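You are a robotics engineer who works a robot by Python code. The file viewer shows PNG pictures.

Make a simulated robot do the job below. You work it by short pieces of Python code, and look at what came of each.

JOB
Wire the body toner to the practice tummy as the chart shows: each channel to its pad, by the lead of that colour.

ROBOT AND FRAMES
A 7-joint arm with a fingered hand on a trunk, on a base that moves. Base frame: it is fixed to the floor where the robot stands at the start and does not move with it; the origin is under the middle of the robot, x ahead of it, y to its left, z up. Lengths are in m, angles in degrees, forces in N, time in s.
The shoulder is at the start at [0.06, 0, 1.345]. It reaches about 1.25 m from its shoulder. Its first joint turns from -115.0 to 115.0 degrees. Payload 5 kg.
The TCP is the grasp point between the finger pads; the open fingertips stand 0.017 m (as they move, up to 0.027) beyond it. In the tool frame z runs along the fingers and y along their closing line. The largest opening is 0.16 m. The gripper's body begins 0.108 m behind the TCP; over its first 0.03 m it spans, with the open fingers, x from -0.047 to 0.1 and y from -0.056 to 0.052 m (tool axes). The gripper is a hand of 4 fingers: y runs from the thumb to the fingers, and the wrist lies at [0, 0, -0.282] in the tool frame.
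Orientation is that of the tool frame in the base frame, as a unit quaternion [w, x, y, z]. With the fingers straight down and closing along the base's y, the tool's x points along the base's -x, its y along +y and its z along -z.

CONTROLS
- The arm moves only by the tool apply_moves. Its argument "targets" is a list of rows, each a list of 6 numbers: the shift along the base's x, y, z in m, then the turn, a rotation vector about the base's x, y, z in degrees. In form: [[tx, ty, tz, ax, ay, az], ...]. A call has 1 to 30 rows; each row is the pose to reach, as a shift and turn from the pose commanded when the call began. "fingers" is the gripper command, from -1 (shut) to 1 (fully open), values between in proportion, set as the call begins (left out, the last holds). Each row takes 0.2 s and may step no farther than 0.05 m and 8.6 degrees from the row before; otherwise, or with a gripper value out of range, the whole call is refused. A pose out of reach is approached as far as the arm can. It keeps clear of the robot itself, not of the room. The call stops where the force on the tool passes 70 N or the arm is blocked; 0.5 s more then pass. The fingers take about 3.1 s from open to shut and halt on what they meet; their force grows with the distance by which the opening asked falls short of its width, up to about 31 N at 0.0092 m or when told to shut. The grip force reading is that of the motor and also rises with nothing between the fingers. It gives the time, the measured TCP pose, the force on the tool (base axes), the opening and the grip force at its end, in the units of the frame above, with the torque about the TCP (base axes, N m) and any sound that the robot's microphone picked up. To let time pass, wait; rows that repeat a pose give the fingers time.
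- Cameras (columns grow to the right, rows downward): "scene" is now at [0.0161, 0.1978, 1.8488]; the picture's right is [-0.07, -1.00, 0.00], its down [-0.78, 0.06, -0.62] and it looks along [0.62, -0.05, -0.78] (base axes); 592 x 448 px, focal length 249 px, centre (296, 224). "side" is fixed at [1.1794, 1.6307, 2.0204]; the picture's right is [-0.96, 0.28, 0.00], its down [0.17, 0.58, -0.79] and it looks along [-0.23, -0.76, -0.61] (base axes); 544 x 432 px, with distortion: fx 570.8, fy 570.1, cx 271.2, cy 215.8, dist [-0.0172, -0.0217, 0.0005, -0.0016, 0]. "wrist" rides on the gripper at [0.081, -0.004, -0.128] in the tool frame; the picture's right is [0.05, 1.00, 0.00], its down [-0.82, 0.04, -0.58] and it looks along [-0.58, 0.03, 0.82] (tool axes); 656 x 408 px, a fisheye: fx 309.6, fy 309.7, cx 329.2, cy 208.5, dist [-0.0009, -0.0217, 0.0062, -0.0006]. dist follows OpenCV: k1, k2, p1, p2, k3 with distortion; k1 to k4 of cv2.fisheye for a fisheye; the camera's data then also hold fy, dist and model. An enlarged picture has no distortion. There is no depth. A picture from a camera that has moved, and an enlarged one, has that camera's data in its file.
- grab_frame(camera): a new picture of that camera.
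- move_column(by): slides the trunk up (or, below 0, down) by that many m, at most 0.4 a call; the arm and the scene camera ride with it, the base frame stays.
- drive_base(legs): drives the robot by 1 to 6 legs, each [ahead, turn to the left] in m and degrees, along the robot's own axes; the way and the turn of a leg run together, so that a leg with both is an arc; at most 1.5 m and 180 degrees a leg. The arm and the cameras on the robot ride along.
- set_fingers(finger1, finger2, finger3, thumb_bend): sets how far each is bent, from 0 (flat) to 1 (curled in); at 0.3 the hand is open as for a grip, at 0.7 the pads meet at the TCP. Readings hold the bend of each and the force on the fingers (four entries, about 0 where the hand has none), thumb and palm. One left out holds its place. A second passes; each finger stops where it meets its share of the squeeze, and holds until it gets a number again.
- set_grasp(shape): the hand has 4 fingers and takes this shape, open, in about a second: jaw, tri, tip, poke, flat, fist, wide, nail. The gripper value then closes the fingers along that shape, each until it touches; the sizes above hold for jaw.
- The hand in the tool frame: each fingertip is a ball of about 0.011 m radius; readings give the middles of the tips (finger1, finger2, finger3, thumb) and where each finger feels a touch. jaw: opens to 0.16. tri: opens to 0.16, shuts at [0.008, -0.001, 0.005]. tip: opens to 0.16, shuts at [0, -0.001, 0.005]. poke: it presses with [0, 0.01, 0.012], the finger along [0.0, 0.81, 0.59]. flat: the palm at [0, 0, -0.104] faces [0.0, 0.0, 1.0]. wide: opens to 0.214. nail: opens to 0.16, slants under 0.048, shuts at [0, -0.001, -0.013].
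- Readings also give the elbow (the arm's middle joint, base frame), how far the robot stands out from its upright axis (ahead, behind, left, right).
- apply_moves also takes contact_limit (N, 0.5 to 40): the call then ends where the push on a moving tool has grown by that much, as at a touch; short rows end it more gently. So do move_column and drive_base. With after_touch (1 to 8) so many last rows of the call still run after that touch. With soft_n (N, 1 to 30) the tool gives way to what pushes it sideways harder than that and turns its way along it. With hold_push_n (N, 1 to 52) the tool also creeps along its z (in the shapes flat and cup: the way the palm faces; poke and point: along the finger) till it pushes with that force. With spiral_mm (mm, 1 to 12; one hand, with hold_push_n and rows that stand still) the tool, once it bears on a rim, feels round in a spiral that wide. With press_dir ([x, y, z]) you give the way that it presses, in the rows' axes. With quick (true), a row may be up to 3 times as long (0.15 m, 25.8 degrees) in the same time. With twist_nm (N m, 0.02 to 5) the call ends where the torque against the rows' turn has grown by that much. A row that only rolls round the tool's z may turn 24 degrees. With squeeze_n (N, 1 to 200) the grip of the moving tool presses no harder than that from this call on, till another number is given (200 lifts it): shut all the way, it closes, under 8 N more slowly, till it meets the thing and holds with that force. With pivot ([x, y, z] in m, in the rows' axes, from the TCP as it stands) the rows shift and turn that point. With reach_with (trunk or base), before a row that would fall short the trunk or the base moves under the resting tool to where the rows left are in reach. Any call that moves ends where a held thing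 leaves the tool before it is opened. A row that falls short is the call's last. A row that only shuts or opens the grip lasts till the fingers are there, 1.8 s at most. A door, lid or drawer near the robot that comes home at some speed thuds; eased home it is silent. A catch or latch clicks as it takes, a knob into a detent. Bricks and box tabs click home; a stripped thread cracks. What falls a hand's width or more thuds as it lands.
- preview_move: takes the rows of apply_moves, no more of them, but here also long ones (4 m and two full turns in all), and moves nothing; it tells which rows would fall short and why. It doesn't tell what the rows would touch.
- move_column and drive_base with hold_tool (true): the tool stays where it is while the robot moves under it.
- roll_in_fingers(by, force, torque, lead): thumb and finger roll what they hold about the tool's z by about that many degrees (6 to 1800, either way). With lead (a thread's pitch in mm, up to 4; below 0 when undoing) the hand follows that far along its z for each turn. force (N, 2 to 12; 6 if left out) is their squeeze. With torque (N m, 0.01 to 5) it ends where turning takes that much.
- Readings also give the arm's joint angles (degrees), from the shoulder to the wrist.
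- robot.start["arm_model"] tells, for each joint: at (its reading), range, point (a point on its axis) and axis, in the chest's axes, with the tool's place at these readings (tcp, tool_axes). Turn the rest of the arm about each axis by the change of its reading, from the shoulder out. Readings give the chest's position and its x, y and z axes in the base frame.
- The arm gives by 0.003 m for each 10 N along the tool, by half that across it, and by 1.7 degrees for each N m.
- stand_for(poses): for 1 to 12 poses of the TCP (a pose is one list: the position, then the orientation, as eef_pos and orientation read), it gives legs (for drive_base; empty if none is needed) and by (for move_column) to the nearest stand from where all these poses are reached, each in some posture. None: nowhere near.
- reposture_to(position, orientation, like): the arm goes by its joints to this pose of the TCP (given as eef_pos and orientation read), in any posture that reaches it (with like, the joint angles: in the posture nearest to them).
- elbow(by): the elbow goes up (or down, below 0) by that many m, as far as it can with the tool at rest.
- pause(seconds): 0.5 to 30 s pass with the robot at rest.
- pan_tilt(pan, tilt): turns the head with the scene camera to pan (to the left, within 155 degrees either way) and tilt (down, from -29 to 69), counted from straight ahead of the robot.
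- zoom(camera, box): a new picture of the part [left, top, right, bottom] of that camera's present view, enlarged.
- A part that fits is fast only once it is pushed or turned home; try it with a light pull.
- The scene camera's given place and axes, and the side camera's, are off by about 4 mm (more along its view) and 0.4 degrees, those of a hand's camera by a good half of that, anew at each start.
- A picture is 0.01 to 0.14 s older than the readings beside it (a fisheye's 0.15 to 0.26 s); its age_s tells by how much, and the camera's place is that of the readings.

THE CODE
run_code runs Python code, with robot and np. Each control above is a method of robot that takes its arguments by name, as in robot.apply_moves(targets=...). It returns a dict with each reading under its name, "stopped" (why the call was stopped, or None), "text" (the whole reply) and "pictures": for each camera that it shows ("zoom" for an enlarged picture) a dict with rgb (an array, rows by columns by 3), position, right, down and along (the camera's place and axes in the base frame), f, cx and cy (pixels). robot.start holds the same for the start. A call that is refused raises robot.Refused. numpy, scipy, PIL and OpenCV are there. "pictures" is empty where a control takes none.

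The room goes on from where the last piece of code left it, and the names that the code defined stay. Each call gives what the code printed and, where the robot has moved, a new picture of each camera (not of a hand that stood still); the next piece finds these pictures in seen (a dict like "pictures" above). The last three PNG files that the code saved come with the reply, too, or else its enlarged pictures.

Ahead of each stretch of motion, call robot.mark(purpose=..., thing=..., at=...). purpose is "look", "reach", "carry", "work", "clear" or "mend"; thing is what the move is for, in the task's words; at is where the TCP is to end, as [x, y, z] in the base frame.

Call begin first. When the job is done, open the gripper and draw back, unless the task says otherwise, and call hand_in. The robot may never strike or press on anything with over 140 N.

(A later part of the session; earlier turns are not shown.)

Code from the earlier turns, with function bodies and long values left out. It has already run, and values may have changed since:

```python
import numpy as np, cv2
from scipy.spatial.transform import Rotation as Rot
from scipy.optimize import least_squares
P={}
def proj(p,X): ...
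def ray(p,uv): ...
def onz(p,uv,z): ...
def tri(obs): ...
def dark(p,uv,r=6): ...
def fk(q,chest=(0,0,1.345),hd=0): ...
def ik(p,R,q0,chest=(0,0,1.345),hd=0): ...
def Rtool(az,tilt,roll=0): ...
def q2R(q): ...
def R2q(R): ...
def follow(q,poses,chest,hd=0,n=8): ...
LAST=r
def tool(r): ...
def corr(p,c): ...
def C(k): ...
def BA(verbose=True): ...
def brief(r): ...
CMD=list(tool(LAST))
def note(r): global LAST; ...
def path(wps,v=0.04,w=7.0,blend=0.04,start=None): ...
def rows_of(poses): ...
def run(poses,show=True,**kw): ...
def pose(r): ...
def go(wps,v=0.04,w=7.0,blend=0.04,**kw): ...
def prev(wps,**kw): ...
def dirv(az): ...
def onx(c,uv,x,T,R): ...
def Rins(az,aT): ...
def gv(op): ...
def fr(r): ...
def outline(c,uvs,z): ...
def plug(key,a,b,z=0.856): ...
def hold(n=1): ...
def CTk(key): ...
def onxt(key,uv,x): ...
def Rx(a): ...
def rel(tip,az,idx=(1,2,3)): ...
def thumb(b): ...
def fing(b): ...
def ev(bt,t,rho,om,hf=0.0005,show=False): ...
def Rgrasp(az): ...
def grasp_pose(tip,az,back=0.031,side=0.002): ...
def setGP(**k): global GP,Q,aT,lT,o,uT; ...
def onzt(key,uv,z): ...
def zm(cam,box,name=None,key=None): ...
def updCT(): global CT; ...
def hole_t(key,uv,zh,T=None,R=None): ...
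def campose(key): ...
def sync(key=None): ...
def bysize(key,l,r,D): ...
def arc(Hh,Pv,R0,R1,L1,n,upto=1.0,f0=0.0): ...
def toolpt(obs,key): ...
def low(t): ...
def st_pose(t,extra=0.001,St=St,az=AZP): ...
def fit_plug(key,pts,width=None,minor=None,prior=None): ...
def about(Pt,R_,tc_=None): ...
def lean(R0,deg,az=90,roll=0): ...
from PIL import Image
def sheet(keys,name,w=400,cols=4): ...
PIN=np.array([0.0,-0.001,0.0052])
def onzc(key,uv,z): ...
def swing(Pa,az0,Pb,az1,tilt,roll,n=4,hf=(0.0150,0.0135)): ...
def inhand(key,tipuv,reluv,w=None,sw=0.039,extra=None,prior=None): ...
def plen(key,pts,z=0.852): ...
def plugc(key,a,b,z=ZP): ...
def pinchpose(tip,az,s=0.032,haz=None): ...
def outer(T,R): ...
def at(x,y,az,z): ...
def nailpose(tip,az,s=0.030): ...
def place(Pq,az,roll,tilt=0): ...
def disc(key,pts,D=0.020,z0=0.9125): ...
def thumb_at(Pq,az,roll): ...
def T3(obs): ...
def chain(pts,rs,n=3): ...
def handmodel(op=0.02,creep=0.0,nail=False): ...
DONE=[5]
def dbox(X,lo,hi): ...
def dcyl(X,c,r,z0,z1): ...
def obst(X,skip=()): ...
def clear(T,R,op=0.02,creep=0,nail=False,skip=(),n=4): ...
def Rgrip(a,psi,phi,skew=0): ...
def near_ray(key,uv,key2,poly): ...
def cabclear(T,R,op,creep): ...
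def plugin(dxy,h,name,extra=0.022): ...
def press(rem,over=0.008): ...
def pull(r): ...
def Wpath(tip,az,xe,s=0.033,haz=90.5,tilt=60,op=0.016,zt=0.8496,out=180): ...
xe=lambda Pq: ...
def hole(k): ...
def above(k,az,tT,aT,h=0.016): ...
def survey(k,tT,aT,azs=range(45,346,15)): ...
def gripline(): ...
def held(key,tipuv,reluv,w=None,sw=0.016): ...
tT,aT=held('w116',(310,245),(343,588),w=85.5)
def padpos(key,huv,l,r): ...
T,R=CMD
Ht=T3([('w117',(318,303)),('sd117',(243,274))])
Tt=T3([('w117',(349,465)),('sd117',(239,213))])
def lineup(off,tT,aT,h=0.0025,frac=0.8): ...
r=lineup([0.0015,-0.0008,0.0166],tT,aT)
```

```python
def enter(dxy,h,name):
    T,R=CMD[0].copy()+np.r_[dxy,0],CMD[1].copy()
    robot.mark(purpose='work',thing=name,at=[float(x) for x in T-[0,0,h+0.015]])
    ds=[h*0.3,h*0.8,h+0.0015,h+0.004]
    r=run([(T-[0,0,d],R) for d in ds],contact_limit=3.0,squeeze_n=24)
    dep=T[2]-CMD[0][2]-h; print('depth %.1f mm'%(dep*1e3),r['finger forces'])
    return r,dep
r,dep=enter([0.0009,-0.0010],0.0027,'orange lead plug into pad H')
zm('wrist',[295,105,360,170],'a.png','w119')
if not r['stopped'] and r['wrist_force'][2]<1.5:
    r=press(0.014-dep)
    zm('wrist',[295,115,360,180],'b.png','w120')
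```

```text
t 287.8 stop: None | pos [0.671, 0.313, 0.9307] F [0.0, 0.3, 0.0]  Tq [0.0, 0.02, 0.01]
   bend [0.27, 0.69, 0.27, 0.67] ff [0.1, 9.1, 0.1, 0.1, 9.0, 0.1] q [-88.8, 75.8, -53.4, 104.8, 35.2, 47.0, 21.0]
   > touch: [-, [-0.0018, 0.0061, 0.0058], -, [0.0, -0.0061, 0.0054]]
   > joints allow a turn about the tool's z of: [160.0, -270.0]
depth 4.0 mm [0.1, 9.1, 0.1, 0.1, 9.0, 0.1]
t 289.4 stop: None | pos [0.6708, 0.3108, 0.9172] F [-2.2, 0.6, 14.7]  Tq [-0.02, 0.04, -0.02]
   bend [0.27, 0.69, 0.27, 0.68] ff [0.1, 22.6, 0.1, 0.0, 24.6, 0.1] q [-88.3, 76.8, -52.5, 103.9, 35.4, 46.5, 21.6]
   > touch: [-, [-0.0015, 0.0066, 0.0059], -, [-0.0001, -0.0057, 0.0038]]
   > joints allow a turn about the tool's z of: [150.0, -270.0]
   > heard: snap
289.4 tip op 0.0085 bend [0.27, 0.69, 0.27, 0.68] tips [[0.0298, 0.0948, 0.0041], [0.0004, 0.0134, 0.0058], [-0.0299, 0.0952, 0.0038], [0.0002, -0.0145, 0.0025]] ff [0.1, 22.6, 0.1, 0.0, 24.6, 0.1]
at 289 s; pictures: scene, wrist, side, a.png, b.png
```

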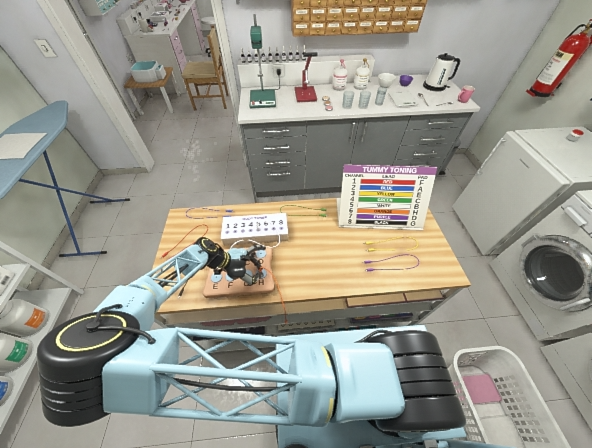

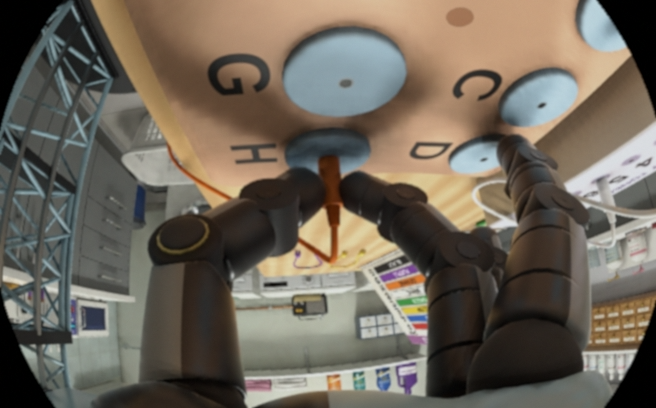

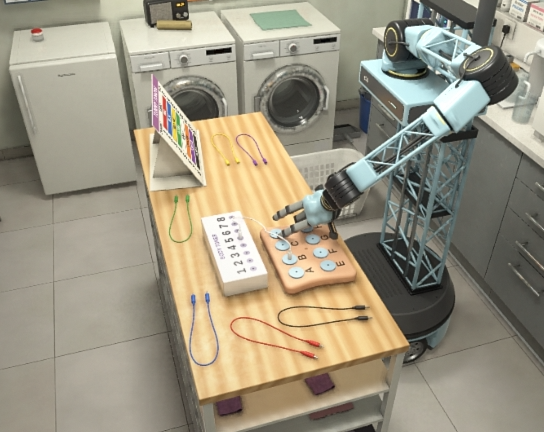

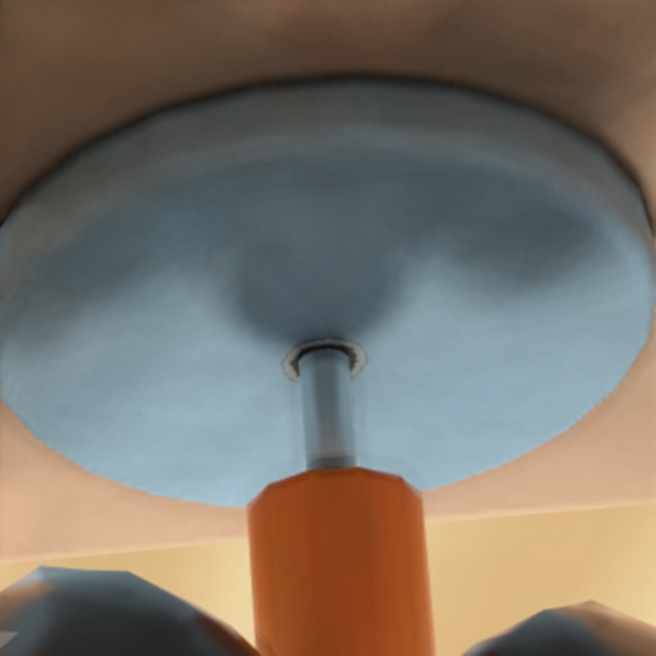

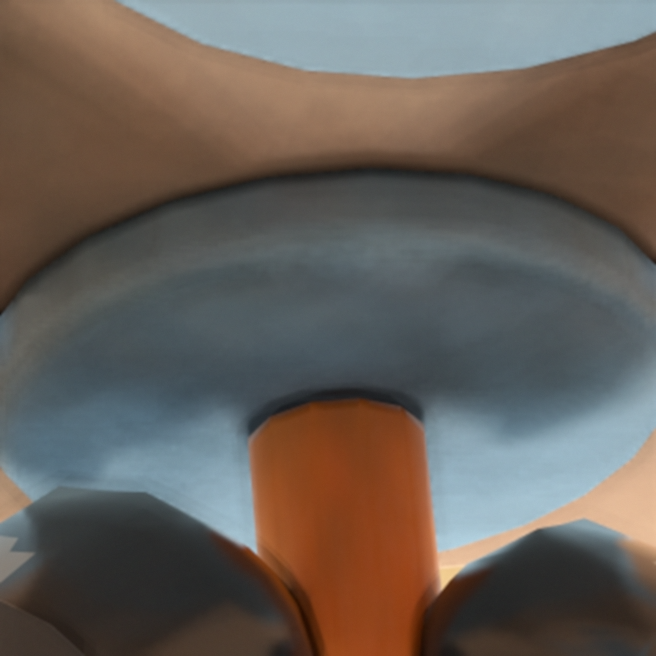

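```python
r=pull(r); print('pull',r['wrist_force'])
zm('wrist',[295,115,360,180],'a.png','w121')
DONE.append('H')
def aTof(phi,sk):
    ph,s_=np.radians([phi,sk]); return np.array([np.sin(ph)*np.cos(s_),np.sin(s_),np.cos(ph)*np.cos(s_)])
Rd=Rins(180,aTof(33,-7))
c=C('sc117'); Xe=onz(c,(407,348),0.85); print('crossing',Xe)
Pd=np.array([0.551,Xe[1]-0.005,0.62])
T,R=CMD[0].copy(),CMD[1].copy()
wps=[(T+[0,0.03,0.04],R),(np.array([0.60,0.37,1.0]),Rins(125,aTof(30,-4))),(np.array([0.47,0.33,0.90]),Rins(170,aTof(30,-6))),(Pd+[-0.07,0,0.04]-Rd@PIN,Rd)]
prev(wps)
print([clear(p,Rr,0.03,n=1)[0] for p,Rr in path(wps)])
q=np.array(LAST['joint angles']); follow(q,[(i,p,Rr) for i,(p,Rr) in enumerate(wps)],LAST['chest position'])
zm('scene',[250,280,330,360],'b.png','sc121')
```

```text
t 290.3 stop: None | pos [0.6699, 0.3121, 0.9185] F [-0.6, 0.1, -6.0]  Tq [-0.02, 0.01, -0.05]
   bend [0.27, 0.69, 0.27, 0.68] ff [0.0, 19.2, 0.0, 0.1, 19.9, 0.0] q [-88.3, 76.4, -52.5, 104.2, 35.3, 46.4, 21.5]
   > touch: [-, [-0.0016, 0.0052, 0.0058], -, [0.0004, -0.0057, 0.0052]]
   > joints allow a turn about the tool's z of: [150.0, -270.0]
pull [-0.6, 0.1, -6.0]
crossing [0.5595 0.215  0.85  ]
every row is in reach
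fingertips at the last pose, as now bent (base frame): [[0.447, 0.303, 0.658], [0.48, 0.222, 0.663], [0.498, 0.303, 0.69], [0.481, 0.194, 0.662]]
[(11.4, 'th', 'plugH'), (19.5, 'f2', 'plugH'), (30.3, 'f1', 'plugB'), (31.8, 'f1', 'plugB'), (47.9, 'f1', 'plugB'), (71.3, 'f2', 'plugH'), (83.1, 'f2', 'plugH'), (76.4, 'f2', 'tummy'), (65.5, 'f2', 'tummy'), (63.4, 'f2', 'tummy'), (71.1, 'f2', 'tummy'), (71.9, 'f2', 'table'), (74.2, 'f2', 'table'), (73.3, 'f2', 'table'), (60.6, 'f3', 'table'), (51.1, 'f3', 'table'), (53.3, 'f3', 'table'), (64.1, 'f3', 'table'), (79.4, 'f3', 'apron'), (81.4, 'f3', 'apron'), (82.4, 'f3', 'apron')]
0 [-90.  74. -55. 102.  33.  51.  23.] err 0.0 elbow [0.25 0.49 1.45]
1 [-99.  59. -50. 119.  28.  28.   1.] err 0.0 elbow [0.18 0.44 1.57]
2 [-100.   61.  -27.  142.   17.  -25.  -11.] err 0.0 elbow [0.16 0.45 1.55]
3 [-95. 101. -17. 130.  20. -56.  -6.] err 0.0 elbow [0.19 0.48 1.21]
at 290 s; pictures: scene, wrist, side, a.png, b.png
```

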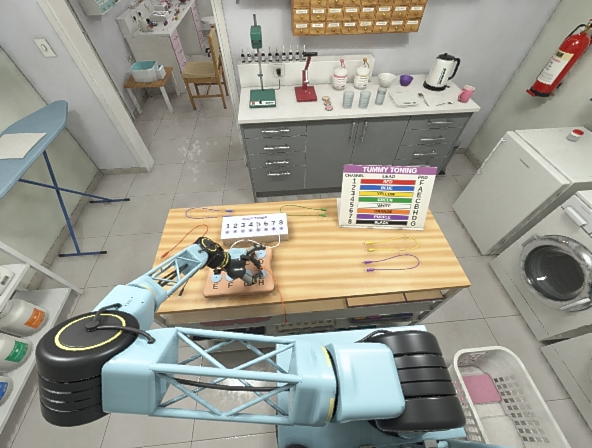

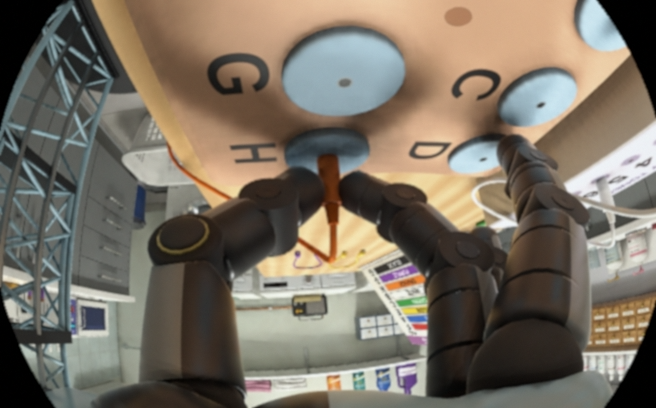

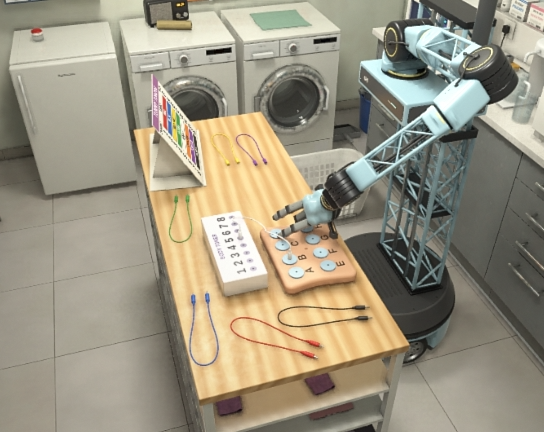

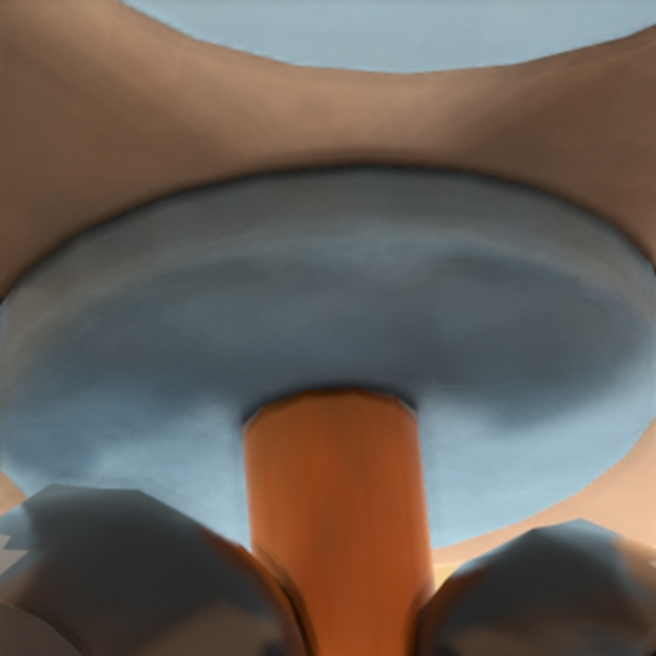

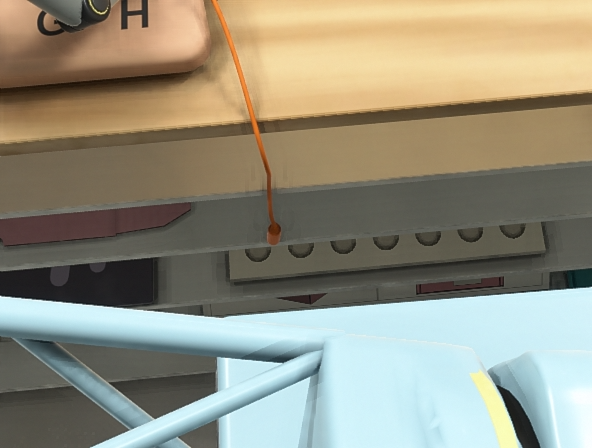

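```python
c=C('sc121'); print([onz(c,(274,233),z) for z in (0.66,0.62,0.58)])
T,R=CMD[0].copy(),CMD[1].copy()
robot.mark(purpose='clear',thing='orange lead plug in pad H',at=[float(x) for x in wps[1][0]])
ps=path(wps,v=0.035,w=7,blend=0.03)
r=run([(T+[0,0,-0.0015],R)]*2+ps[:7],fingers=gv(0.03),squeeze_n=200,show=False)
robot.mark(purpose='reach',thing='orange lead, hanging plug',at=[float(x) for x in Pd])
r=run(ps[7:]); fr(r)
zm('wrist',[230,40,430,240],'a.png','w122')
zm('scene',[250,280,330,360],'b.png','sc122')
```

```text
[array([0.5375, 0.2178, 0.66  ]), array([0.5496, 0.2184, 0.62  ]), array([0.5618, 0.2191, 0.58  ])]
t 300.2 stop: None | pos [0.477, 0.2106, 0.6682] F [0.7, 0.7, 0.5]  Tq [0.04, 0.04, 0.01]
   bend [0.02, 0.62, 0.03, 0.62] ff [0.0, 0.1, 0.0, 0.0, 0.1, 0.0] q [-59.1, 94.3, -0.6, 130.2, -156.7, 71.4, 133.6]
   > joints allow a turn about the tool's z of: [70.0, -70.0]
300.2 tip op 0.0324 bend [0.02, 0.62, 0.03, 0.62] tips [[0.0302, 0.1257, -0.0141], [0.0005, 0.0263, 0.0053], [-0.0305, 0.1226, -0.0121], [-0.0001, -0.0277, 0.0036]] ff [0.0, 0.1, 0.0, 0.0, 0.1, 0.0]
at 300 s; pictures: scene, wrist, side, a.png, b.png
```

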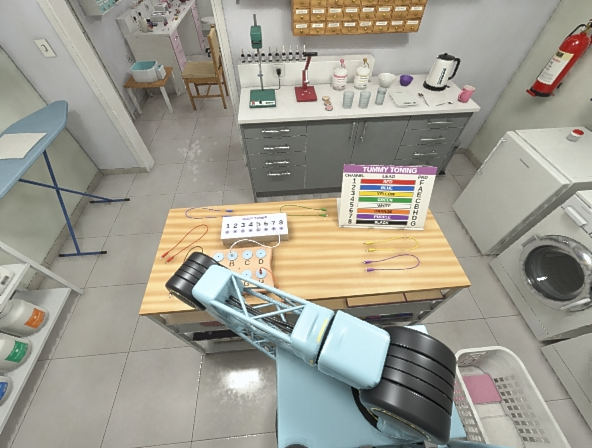

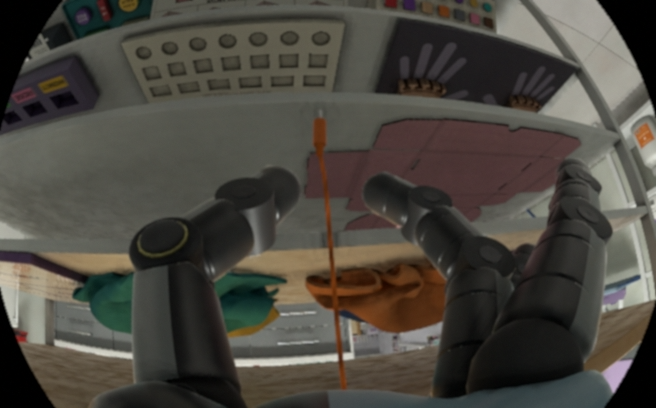

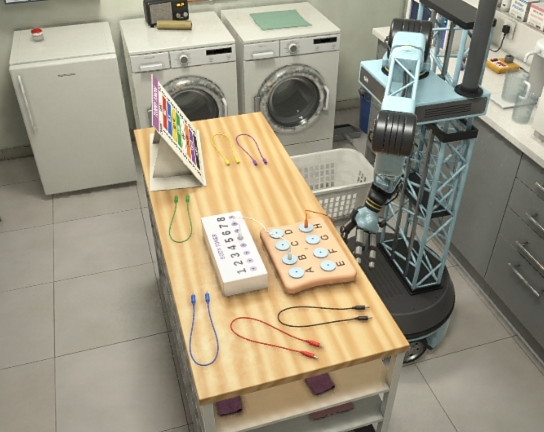

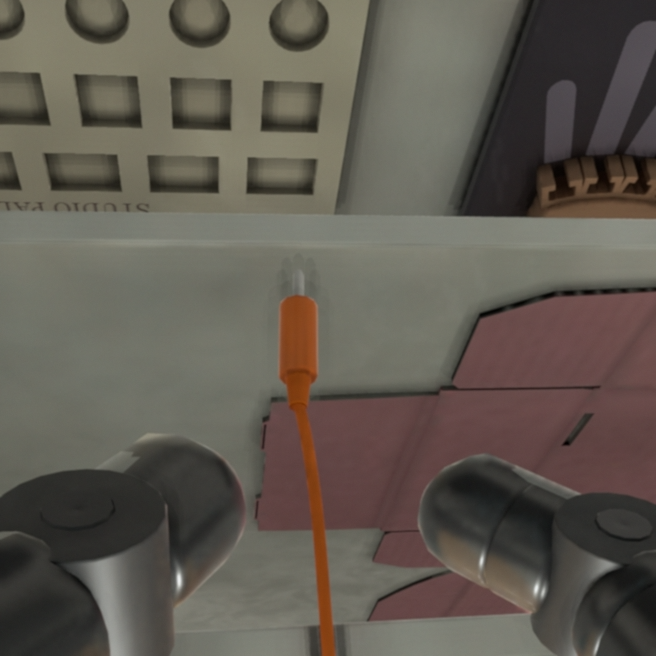

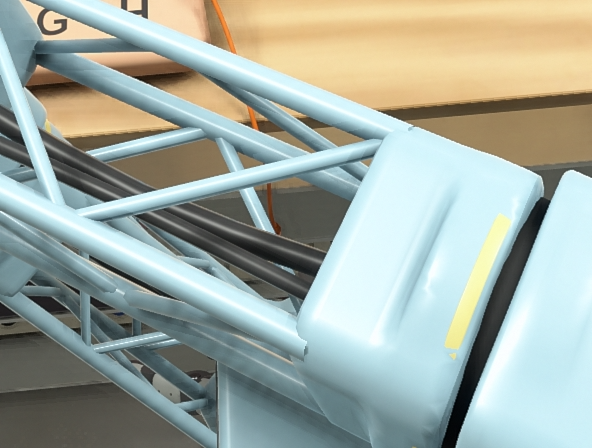

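```python
zm('wrist',[290,95,350,165],'a.png','w123')
im=Image.fromarray(P['sc121']['rgb']).crop((244,205,304,265)).resize((600,600),Image.BICUBIC); im.save('b.png')
```

```text
at 300 s; pictures: a.png, b.png
```

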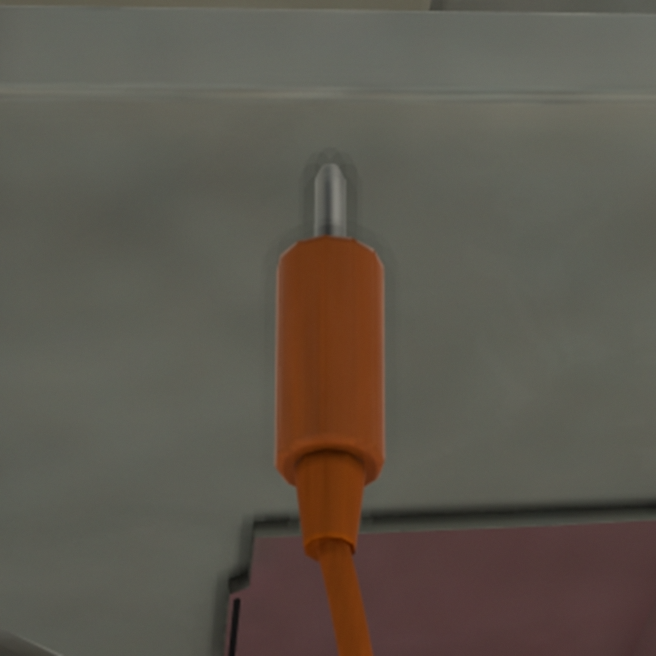

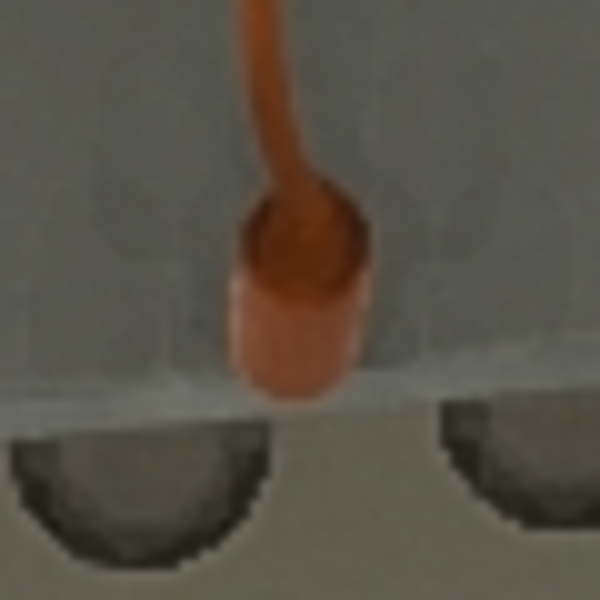

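```python
Br=T3([('w123',(331,470)),('sc121',(274.0,228.3))]); Bf=T3([('w123',(330,262)),('sc121',(272.9,238.3))])
print(np.linalg.norm(Br-Bf),(Bf-Br)/np.linalg.norm(Br-Bf))
Tw,Rw=campose('w123'); T,R=CMD; print(Tw-T,np.degrees(Rot.from_matrix(Rw@R.T).as_rotvec()))
tT,aT=inhand('w123',(330,166),(330,549),w=110)
print(T+R@(tT-0.04*aT),R@aT,Rw@(tT-0.04*aT)+Tw)
```

```text
[0.5656 0.2194 0.5804] [0.0006 0.0006]
[0.5653 0.2214 0.5529] [0.0006 0.0006]
0.02756538622930907 [-0.0091  0.0711 -0.9974]
[-0.0013  0.0003  0.0039] [-0.2918  0.0231  0.0375]
tip [ 0.0104 -0.009   0.107 ] phi 108.5 skew -1.3 res [ 0.  0.  0. -0. -0.]
s -22.2  off: y -8.5, toward the camera side -99.8 mm
[0.5659 0.2197 0.5787] [-0.9654 -0.0692 -0.2515] [0.5646 0.2196 0.5825]
at 300 s; pictures: none, as the robot has not moved
```

```python
print('shelf edge',T3([('w123',(330,92)),('sc121',(274,243))]))
a=(Bf-Br)/np.linalg.norm(Br-Bf); a=(a+[0,0,-1])/np.linalg.norm(a+[0,0,-1])
off=(Tw-T)*0.6
Pp=Br+0.006*a-off
def Rfor(az,a,phi=33,sk=-7):
    R=Rins(az,aTof(phi,sk)); return Rot.from_rotvec(np.cross([0,0,-1.],a)).as_matrix()@R
Rq=Rfor(180,a); Tq=Pp-Rq@PIN
wps=[(Tq-0.022*Rq[:,2],Rq)]
prev(wps+[(Tq,Rq)])
r=go(wps,v=0.025,w=4,fingers=gv(0.024)); fr(r)
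zm('wrist',[270,100,390,230],'a.png','w124')
```

```text
[0.5689 0.2225 0.5258] [0.002 0.002]
shelf edge [0.5689 0.2225 0.5258]
would fall short: row 4, 5 (row 4: the arm would meet the robot's body; short by 0.006 m and 0.0 degrees; another posture of the arm reaches the last pose; with reach_with the robot looks for a place from which the rows are in reach)
fingertips at the last pose, as now bent (base frame): [[0.52, 0.34, 0.594], [0.564, 0.245, 0.578], [0.573, 0.336, 0.624], [0.567, 0.192, 0.571]]
t 301.9 stop: None | pos [0.5482, 0.2143, 0.5991] F [0.2, 0.3, 0.6]  Tq [0.04, -0.02, 0.01]
   bend [0.01, 0.64, 0.03, 0.64] ff [0.0, 0.0, 0.0, 0.1, 0.0, 0.1] q [-56.2, 99.0, -6.9, 118.6, -163.7, 65.1, 136.0]
   > joints allow a turn about the tool's z of: [40.0, 0.0]
301.9 tip op 0.0238 bend [0.01, 0.64, 0.03, 0.64] tips [[0.0302, 0.1257, -0.0141], [0.0, 0.0225, 0.0057], [-0.03, 0.1208, -0.0119], [0.0004, -0.0247, 0.0043]] ff [0.0, 0.0, 0.0, 0.1, 0.0, 0.1]
at 302 s; pictures: scene, wrist, side, a.png
```

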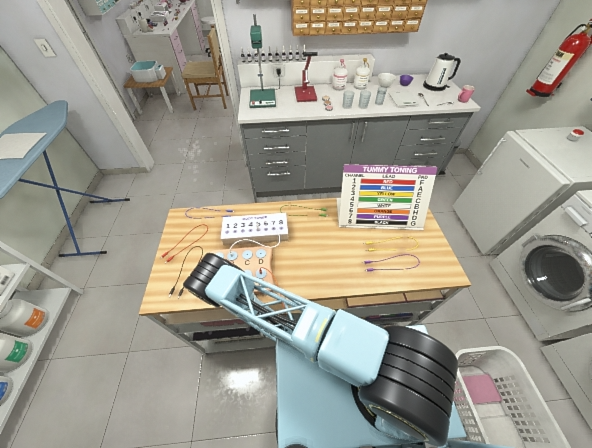

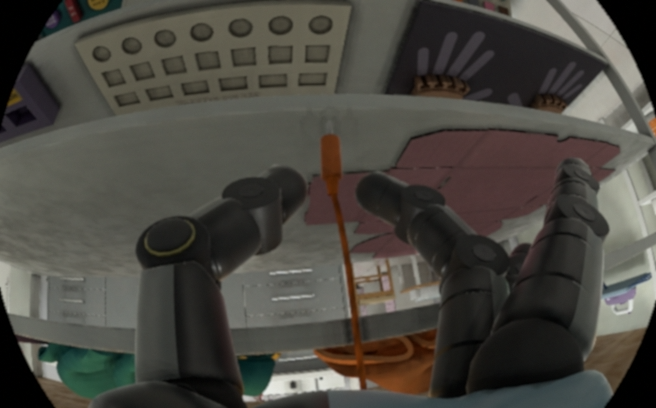

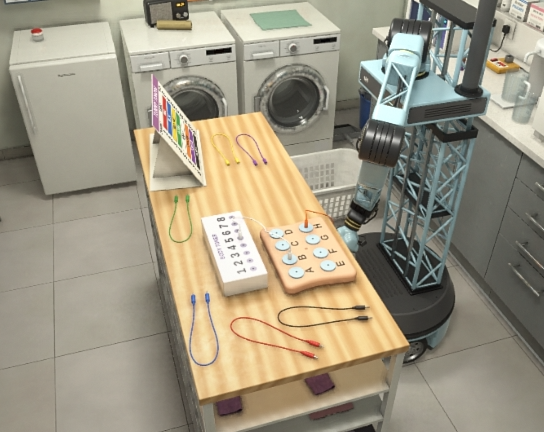

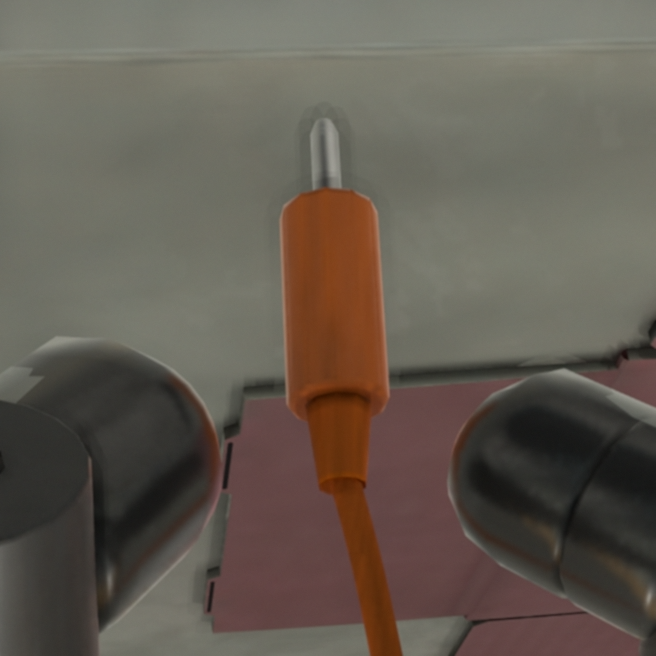

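```python
Tb,Rb=campose('w124')
r=note(robot.move_column(by=-0.12,hold_tool=True)); brief(r); print(r['chest position'])
print(np.array(r['eef_pos'])-CMD[0])
zm('wrist',[270,100,390,230],'a.png','w125')
print(campose('w125')[0]-Tb)
```

```text
t 302.4 stop: None | pos [0.5482, 0.2145, 0.5995] F [0.2, 0.0, 0.4]  Tq [0.01, 0.01, 0.01]
   bend [0.01, 0.64, 0.03, 0.64] ff [0.0, 0.1, 0.0, 0.1, 0.0, 0.1] q [-56.2, 98.9, -6.9, 118.7, -163.6, 65.1, 136.0]
   > out of reach, approached as far as the arm can: row 1
[0.1567, 0.0015, 1.3415]
[-0.0036 -0.0012  0.0047]
[-0.      0.0001  0.0004]
at 302 s; pictures: scene, wrist, side, a.png
```

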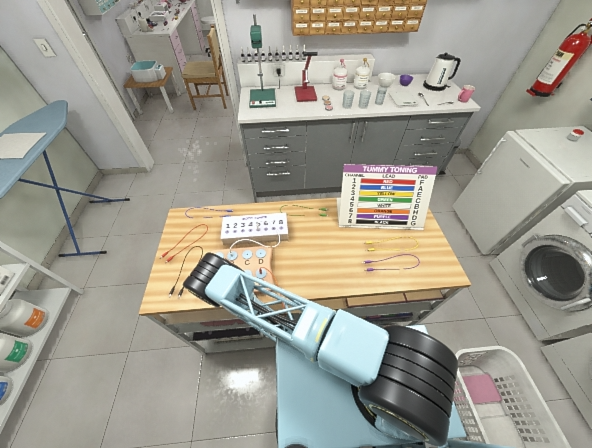

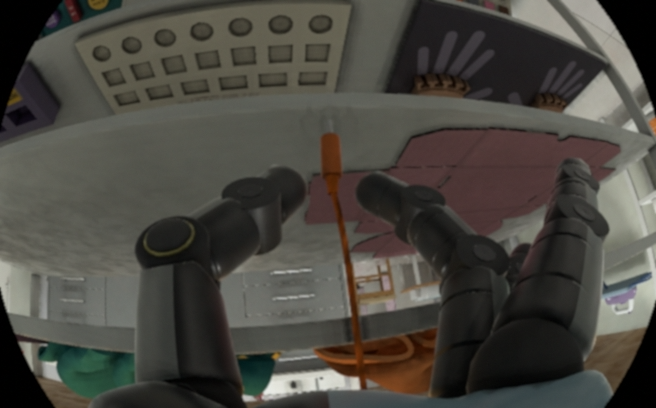

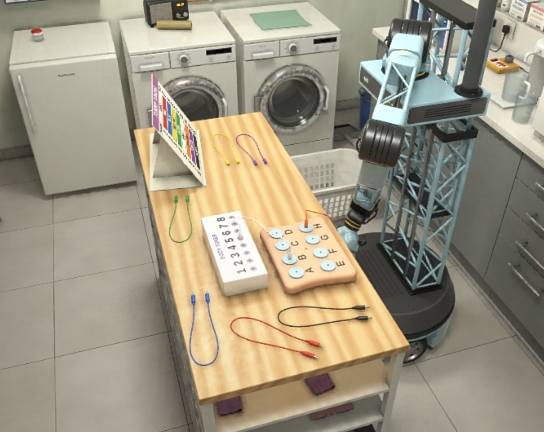

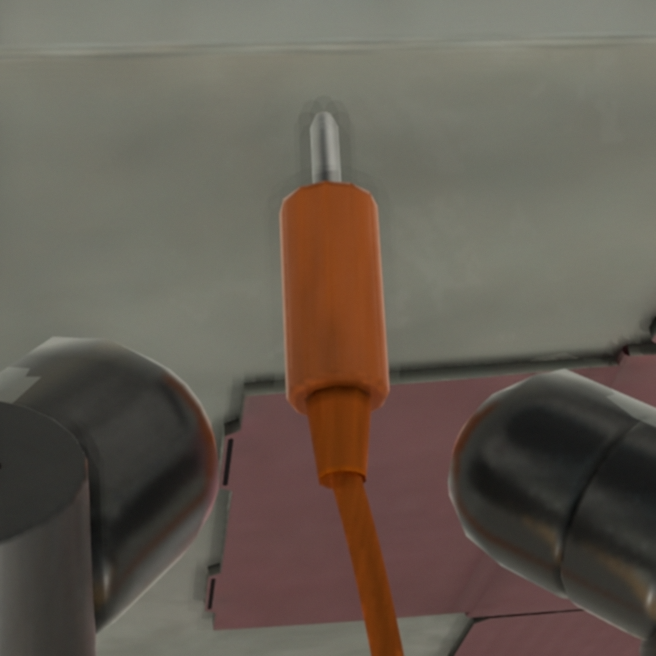

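```python
for row in ([0,0,0,0,0,0],[0.017,0.003,0.004,0,0,0],[0.017,0.003,0.02,0,0,0],[0.017,0.003,0.04,0,0,0],[0.017,0.003,0.02,0,0,-8],[0.017,0.003,0.02,0,0,8]):
    t=robot.preview_move(targets=[row])['text']; print(row,t[:200].replace('\n',' | '),t[-130:])
T,R=tool(LAST); print([np.round(T+R@np.array(p),3) for p in LAST['fingertips']])
```

```text
[0, 0, 0, 0, 0, 0] every row is in reach | fingertips at the last pose, as now bent (base frame): [[0.506, 0.336, 0.615], [0.55, 0.237, 0.597], [0.558, 0.332, 0.644], [0.553, 0.191, 0.592]] e last pose, as now bent (base frame): [[0.506, 0.336, 0.615], [0.55, 0.237, 0.597], [0.558, 0.332, 0.644], [0.553, 0.191, 0.592]]
[0.017, 0.003, 0.004, 0, 0, 0] would fall short: row 1 (row 1: the arm would meet the robot's body; short by 0.018 m and 0.0 degrees; another posture of the arm reaches the last pose; with reach_with the robot looks for a place fro he last pose, as now bent (base frame): [[0.523, 0.339, 0.619], [0.567, 0.24, 0.601], [0.575, 0.335, 0.648], [0.57, 0.194, 0.596]]
[0.017, 0.003, 0.02, 0, 0, 0] would fall short: row 1 (row 1: the arm would meet the robot's body; short by 0.027 m and 0.0 degrees; another posture of the arm reaches the last pose; with reach_with the robot looks for a place fro he last pose, as now bent (base frame): [[0.523, 0.339, 0.635], [0.567, 0.24, 0.617], [0.575, 0.335, 0.664], [0.57, 0.194, 0.612]]
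[0.017, 0.003, 0.04, 0, 0, 0] would fall short: row 1 (row 1: the arm would meet the robot's body; short by 0.044 m and 0.0 degrees; another posture of the arm reaches the last pose; with reach_with the robot looks for a place fro he last pose, as now bent (base frame): [[0.523, 0.339, 0.655], [0.567, 0.24, 0.637], [0.575, 0.335, 0.684], [0.57, 0.194, 0.632]]
[0.017, 0.003, 0.02, 0, 0, -8] every row is in reach | fingertips at the last pose, as now bent (base frame): [[0.54, 0.344, 0.635], [0.57, 0.24, 0.617], [0.592, 0.333, 0.664], [0.566, 0.193, 0.612]] the last pose, as now bent (base frame): [[0.54, 0.344, 0.635], [0.57, 0.24, 0.617], [0.592, 0.333, 0.664], [0.566, 0.193, 0.612]]
[0.017, 0.003, 0.02, 0, 0, 8] would fall short: row 1 (row 1: joint 5 at its end (1 is at the shoulder); short by 0.027 m and 8.0 degrees; another posture of the arm reaches the last pose; with reach_with the robot looks for a pla e last pose, as now bent (base frame): [[0.506, 0.332, 0.635], [0.564, 0.24, 0.617], [0.559, 0.335, 0.664], [0.573, 0.195, 0.612]]
[array([0.505, 0.336, 0.614]), array([0.549, 0.238, 0.598]), array([0.557, 0.332, 0.643]), array([0.552, 0.191, 0.592])]
at 302 s; pictures: scene, wrist, side
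```

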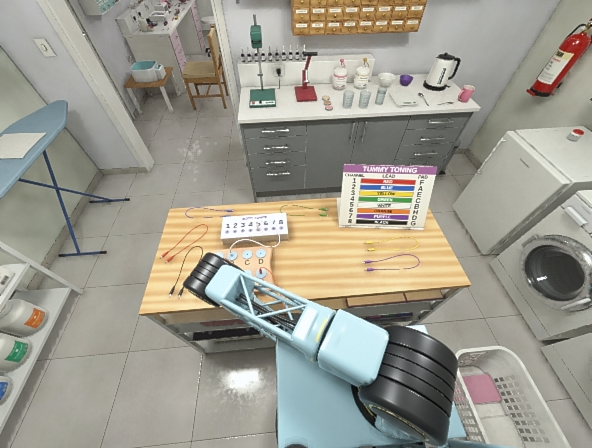

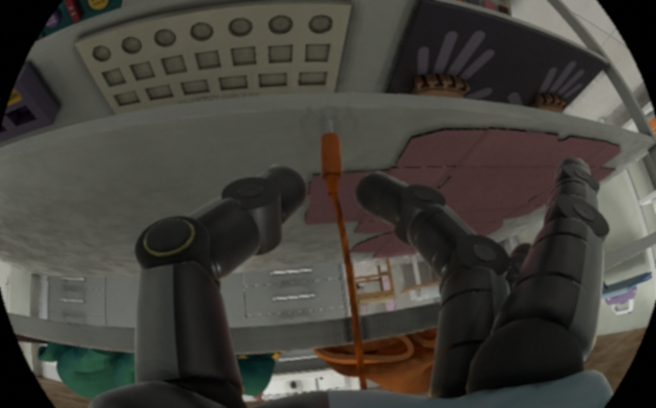

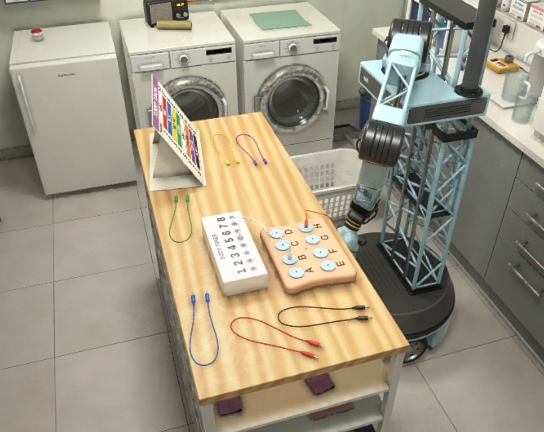

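```python
zm('wrist',[280,290,420,400],'a.png','w126')
Image.fromarray(P['w122']['rgb']).save('b.png')
def edge_xz(o1,d1,o2,d2):
    M=np.array([[d1[0],-d2[0]],[d1[2],-d2[2]]]); t=np.linalg.solve(M,[o2[0]-o1[0],o2[2]-o1[2]]); return o1+t[0]*d1
print(edge_xz(*ray(C('w123'),(330,92)),*ray(C('w124'),(330,50))),edge_xz(*ray(C('w123'),(330,12)),*ray(C('w124'),(330,0))))
```

```text
[0.5586 0.2228 0.5346] [0.4679 0.2086 0.6084]
at 302 s; pictures: a.png, b.png
```

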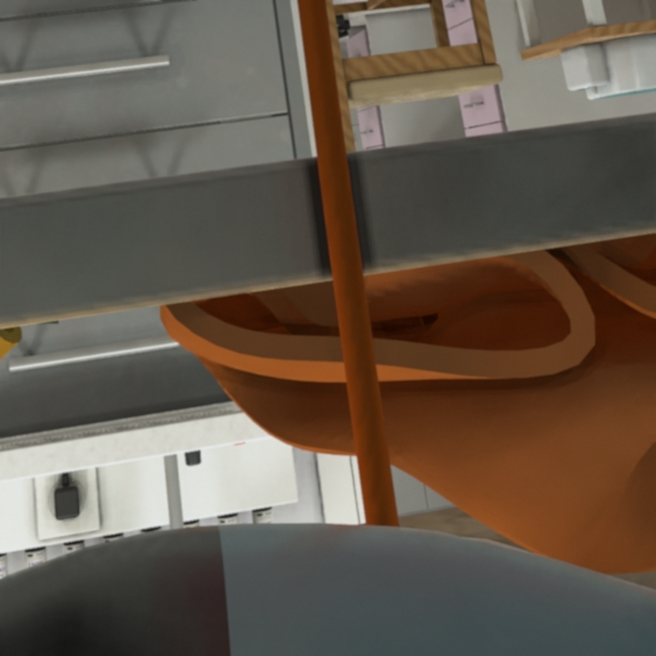

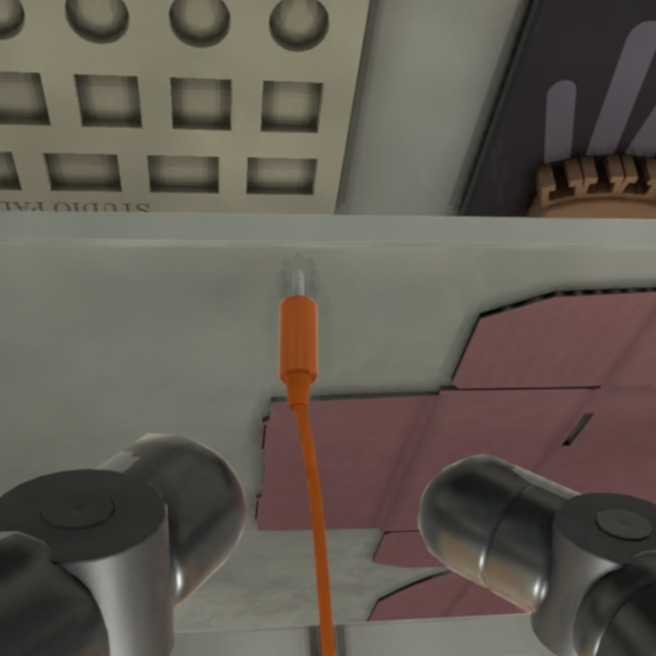

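```python
def onx(c,uv,x):
    o,d=ray(c,uv); return o+d*(x-o[0])/d[0]
print(edge_xz(*ray(C('w122'),(328,621)),*ray(C('w126'),(330,157))))
print(onx(C('w126'),(330,157),0.562),onx(C('w126'),(345,276),0.562),onx(C('w124'),(330,50),0.562))
_obst=obst
def obst(X,skip=()):
    D=_obst(X,tuple(skip)+('apron',))
    D['shelf1']=dbox(X,(0.560,-0.55,0.683),(1.11,0.78,0.703)); D['shelf2']=dbox(X,(0.560,-0.55,0.515),(1.11,0.78,0.535))
    return {k:v for k,v in D.items() if k not in skip}
Tw,Rw=campose('w125'); T,R=tool(LAST); CMD[:]=[(T+Tw)/2,Rot.from_matrix([R,Rw]).mean().as_matrix()]
tT,aT=inhand('w125',(325,113),(342,478),w=103.5)
Br2=T3([('w123',(331,470)),('w125',(338,398))]); Bt2=T3([('w123',(330,166)),('w125',(325,113))])
print(Rw.T@(Br2-Tw),Rw.T@(Br-Tw),tT-0.04*aT,'tip',Rw.T@(Bt2-Tw),tT)
for az in (180,174,170,165):
    Rq=Rfor(az,a); Tq=Br+0.006*a-Rq@PIN; print(az,clear(Tq,Rq,0.02,n=3),clear(Tq,Rq,0.008,0.6,n=1))
```

```text
[0.5671 0.2223 0.658 ]
[0.562  0.2223 0.658 ] [0.562  0.2221 0.6709] [0.562  0.2258 0.5317]
tip [ 0.0203 -0.0021  0.0548] phi 32.9 skew -3.8 res [-0.  0.  0. -0.  0.]
s 52.6  off: y 2.4, toward the camera side -9.8 mm
[0.563  0.2203 0.5817] [0.0007 0.0007]
[0.5487 0.2207 0.5528] [0.0005 0.0005]
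[-0.0024 -0.      0.0225] [-0.004  -0.0012  0.0249] [-0.0014  0.0006  0.0213] tip [ 0.0252 -0.0027  0.0389] [ 0.0203 -0.0021  0.0548]
180 [(7.8, 'f3', 'shelf1'), (15.8, 'palm', 'shelf1'), (22.7, 'th', 'shelf2')] [(7.6, 'f3', 'shelf1')]
174 [(2.0, 'f3', 'shelf1'), (19.5, 'palm', 'shelf1'), (22.7, 'th', 'shelf2')] [(2.9, 'f3', 'shelf1')]
170 [(-1.7, 'f3', 'shelf1'), (17.9, 'palm', 'shelf1'), (22.7, 'th', 'shelf2')] [(0.3, 'f3', 'shelf1')]
165 [(-5.2, 'f3', 'shelf1'), (15.7, 'palm', 'shelf1'), (22.7, 'th', 'shelf2')] [(-1.7, 'f3', 'shelf1')]
at 302 s; pictures: none, as the robot has not moved
```

```python
def obst(X,skip=()):
    D=_obst(X,tuple(skip)+('apron',))
    D['shelf1']=dbox(X,(0.563,-0.55,0.657),(1.11,0.78,0.674)); D['shelf2']=dbox(X,(0.562,-0.55,0.515),(1.11,0.78,0.533))
    return {k:v for k,v in D.items() if k not in skip}
T,R=CMD
Pp=T+R@np.array([-0.0024,0.0,0.0226])+0.006*a; print(Pp)
out=[]
for phi in (30,34,38,42):
  for sk in (-3,-7,-11,-15):
    for az in (166,170,174,178):
        Rq=Rfor(az,a,phi,sk); Tq=Pp-Rq@PIN; c=clear(Tq,Rq,0.02,n=1)[0]
        if c[0]>1:
            t=robot.preview_move(targets=rows_of(path([(Tq,Rq)],v=0.008,w=3)))['text']
            out.append((c,phi,sk,az,t[:90].replace('\n',' ')))
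for o in out: print(o)
```

```text
[0.5626 0.2195 0.5758]
((5.0, 'f3', 'shelf1'), 42, -3, 178, "would fall short: row 3 (row 3: the arm would meet the robot's body; short by 0.005 m and ")
((4.8, 'f3', 'shelf1'), 42, -7, 178, "would fall short: row 2, 4 (row 2: the arm would meet the robot's body; short by 0.005 m a")
((5.3, 'f3', 'shelf1'), 42, -11, 178, "would fall short: row 2, 3, 4, 5 (row 2: the arm would meet the robot's body; short by 0.0")
((5.0, 'f3', 'shelf1'), 42, -15, 178, "would fall short: row 2, 3, 4, 5, 6 (row 2: the arm would meet the robot's body; short by ")
at 302 s; pictures: scene, wrist, side
```

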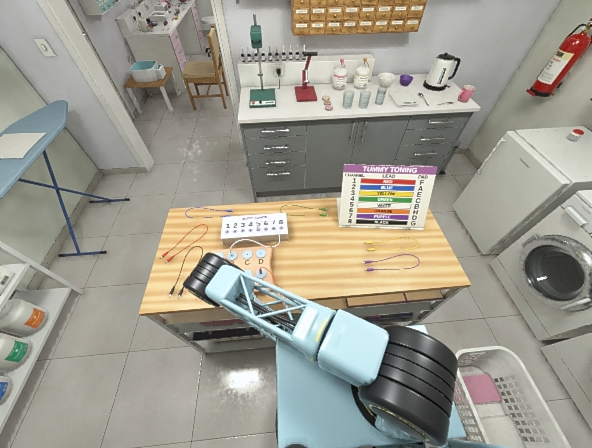

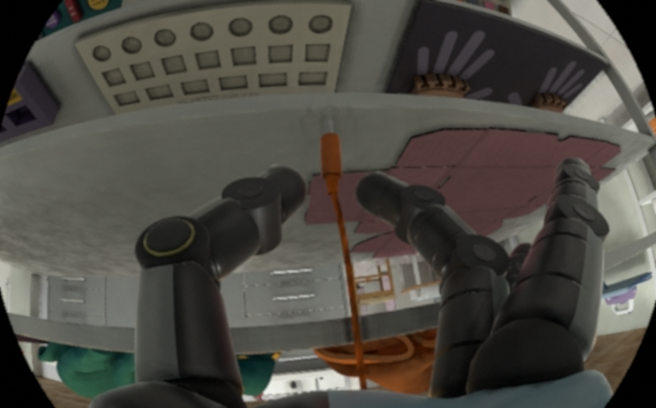

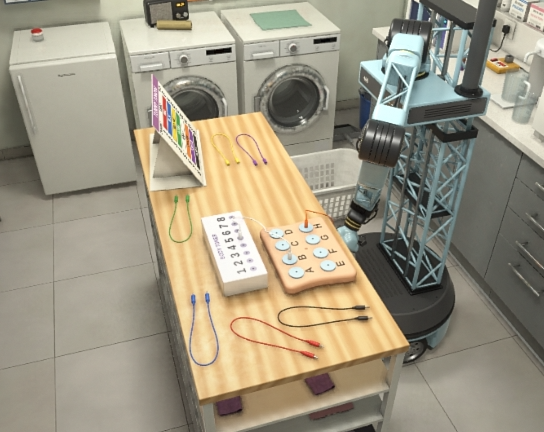

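```python
def ik3(p,R,q0,q3,chest,hd=0):
    def f(q):
        pp,RR,_=fk(q,chest,hd)
        return np.r_[(pp-p)*1000,Rot.from_matrix(RR@R.T).as_rotvec()*300,(q[2]-q3)*1.0]
    s=least_squares(f,q0); return s.x
q0=np.array(LAST['joint angles'])
for zc in (1.3415,1.19):
  for az in (180,190,200):
    Rq=Rfor(az,a,34,-7); Tq=Pp-Rq@PIN
    if zc>1.3: print(az,clear(Tq,Rq,0.02,n=2))
    for q3 in (-15,0,15,30):
        q=ik3(Tq,Rq,q0,q3,(0.1567,0.0015,zc)); print('  ',zc,az,np.round(q),fk(q,(0.1567,0.0015,zc))[2][3].round(2))
tT0=PIN+0.034*aTof(34,-7)
survey(6,tT0,aTof(34,-7),(210,225,240,255,270,285,300))
```

```text
180 [(-0.4, 'f3', 'shelf1'), (26.2, 'th', 'shelf2')]
   1.3415 180 [ -71.  104.  -15.  115. -163.   60.  154.] [0.38 0.45 1.18]
   1.3415 180 [ -42.  100.   -0.  115. -166.   68.  120.] [0.58 0.32 1.21]
   1.3415 180 [ -12.  104.   15.  115. -173.   74.   88.] [0.68 0.11 1.18]
   1.3415 180 [  29.  121.   30.  115. -186.   75.   42.] [ 0.59 -0.18  1.06]
190 [(14.8, 'f3', 'shelf1'), (17.1, 'th', 'shelf1')]
   1.3415 190 [ -66.  105.  -15.  116. -169.   67.  145.] [0.42 0.43 1.18]
   1.3415 190 [ -36.  101.   -0.  116. -175.   71.  111.] [0.61 0.28 1.21]
   1.3415 190 [  -5.  105.   15.  116. -183.   72.   77.] [0.69 0.05 1.18]
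   1.3415 190 [  42.  124.   30.  116. -192.   65.   23.] [ 0.52 -0.25  1.03]
200 [(7.5, 'th', 'shelf1'), (8.1, 'palm', 'shelf1')]
   1.3415 200 [ -59.  105.  -15.  116. -177.   73.  134.] [0.47 0.4  1.17]
   1.3415 200 [ -29.  101.   -0.  116. -185.   72.  100.] [0.64 0.23 1.21]
   1.3415 200 [   2.  105.   15.  116. -191.   67.   66.] [ 0.69 -0.    1.17]
   1.3415 200 [  50.  124.   30.  116. -192.   55.    8.] [ 0.48 -0.29  1.03]
   1.19 180 [ -66.   87.  -15.  134. -167.   65.  149.] [0.43 0.45 1.18]
   1.19 180 [ -42.   84.   -0.  134. -166.   71.  121.] [0.59 0.33 1.2 ]
   1.19 180 [ -17.   87.   15.  134. -167.   77.   95.] [0.69 0.16 1.18]
   1.19 180 [  11.   99.   30.  134. -173.   83.   61.] [ 0.7  -0.07  1.08]
   1.19 190 [ -61.   88.  -15.  135. -175.   72.  139.] [0.47 0.43 1.17]
   1.19 190 [ -36.   84.    0.  135. -175.   74.  111.] [0.62 0.29 1.2 ]
   1.19 190 [ -10.   88.   15.  135. -177.   76.   83.] [0.71 0.1  1.17]
   1.19 190 [  20.  101.   30.  135. -180.   77.   47.] [ 0.68 -0.14  1.06]
   1.19 200 [ -54.   88.  -15.  135. -183.   77.  128.] [0.52 0.4  1.17]
   1.19 200 [ -29.   85.    0.  135. -185.   75.  100.] [0.66 0.24 1.19]
   1.19 200 [  -4.   88.   15.  135. -186.   72.   71.] [0.72 0.04 1.17]
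   1.19 200 [  27.  101.   30.  135. -185.   68.   34.] [ 0.66 -0.2   1.06]
210 [(3.0, 'th', 'toner'), (7.0, 'f2', 'toner'), (7.1, 'f2', 'plug5')] [(1.7, 'th', 'toner')]
225 [(3.0, 'th', 'toner'), (7.0, 'f2', 'toner'), (10.7, 'f2', 'plug5')] [(1.7, 'th', 'toner')]
240 [(3.0, 'th', 'toner'), (7.0, 'f2', 'toner'), (14.9, 'f2', 'plug5')] [(1.7, 'th', 'toner')]
255 [(3.0, 'th', 'toner'), (7.0, 'f2', 'toner'), (19.0, 'f2', 'plug5')] [(1.7, 'th', 'toner')]
270 [(3.0, 'th', 'toner'), (7.0, 'f2', 'toner'), (21.4, 'th', 'plug5')] [(1.7, 'th', 'toner')]
285 [(3.0, 'th', 'toner'), (7.0, 'f2', 'toner'), (17.3, 'th', 'plug5')] [(1.7, 'th', 'toner')]
300 [(3.0, 'th', 'toner'), (7.0, 'f2', 'toner'), (12.8, 'th', 'plug5')] [(1.7, 'th', 'toner')]
at 302 s; pictures: none, as the robot has not moved
```

```python
T,R=CMD[0].copy(),CMD[1].copy()
Rb=Rfor(168,a,28,-7); Tb=np.array([0.46,0.25,0.66])
wps=[(T+[-0.02,0.003,0.01],Rfor(172,a,32,-7)),(Tb,Rb)]
prev(wps)
Rq=Rfor(190,a,34,-7); Tq=Pp-Rq@PIN; Tpre=Tq-0.07*Rq[:,2]+[-0.03,0,0]
ch=LAST['chest position']
qa=ik3(Tb,Rb,q0,-7,ch); qb=ik3(Tpre,Rq,np.array([-70,100,-15,120,11,-67,-35.]),-18,ch); print(np.round(qa),np.round(qb))
for u in np.linspace(0,1,9):
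    p,Rr,_=fk(qa*(1-u)+qb*u,ch); print(np.round(p,2),clear(p,Rr,0.024,n=1))
```

```text
every row is in reach
fingertips at the last pose, as now bent (base frame): [[0.446, 0.376, 0.68], [0.466, 0.271, 0.658], [0.499, 0.361, 0.704], [0.458, 0.225, 0.652]]
[ -77.   91.   -7.  127. -155.   52.  160.] [-91. 107. -18. 127.  17. -69. -12.]
[0.46 0.25 0.66] [(61.6, 'f3', 'shelf1')]
[0.47 0.13 0.67] [(38.8, 'f3', 'shelf1')]
[0.43 0.04 0.69] [(61.0, 'f3', 'shelf1')]
[ 0.38 -0.01  0.7 ] [(114.0, 'f3', 'shelf1')]
[ 0.32 -0.02  0.67] [(156.9, 'palm', 'table')]
[0.3  0.02 0.64] [(164.4, 'wrist', 'table')]
[0.33 0.08 0.6 ] [(153.9, 'palm', 'table')]
[0.4  0.14 0.59] [(117.9, 'f3', 'shelf1')]
[0.49 0.2  0.64] [(53.7, 'th', 'shelf1')]
at 302 s; pictures: scene, wrist, side
```

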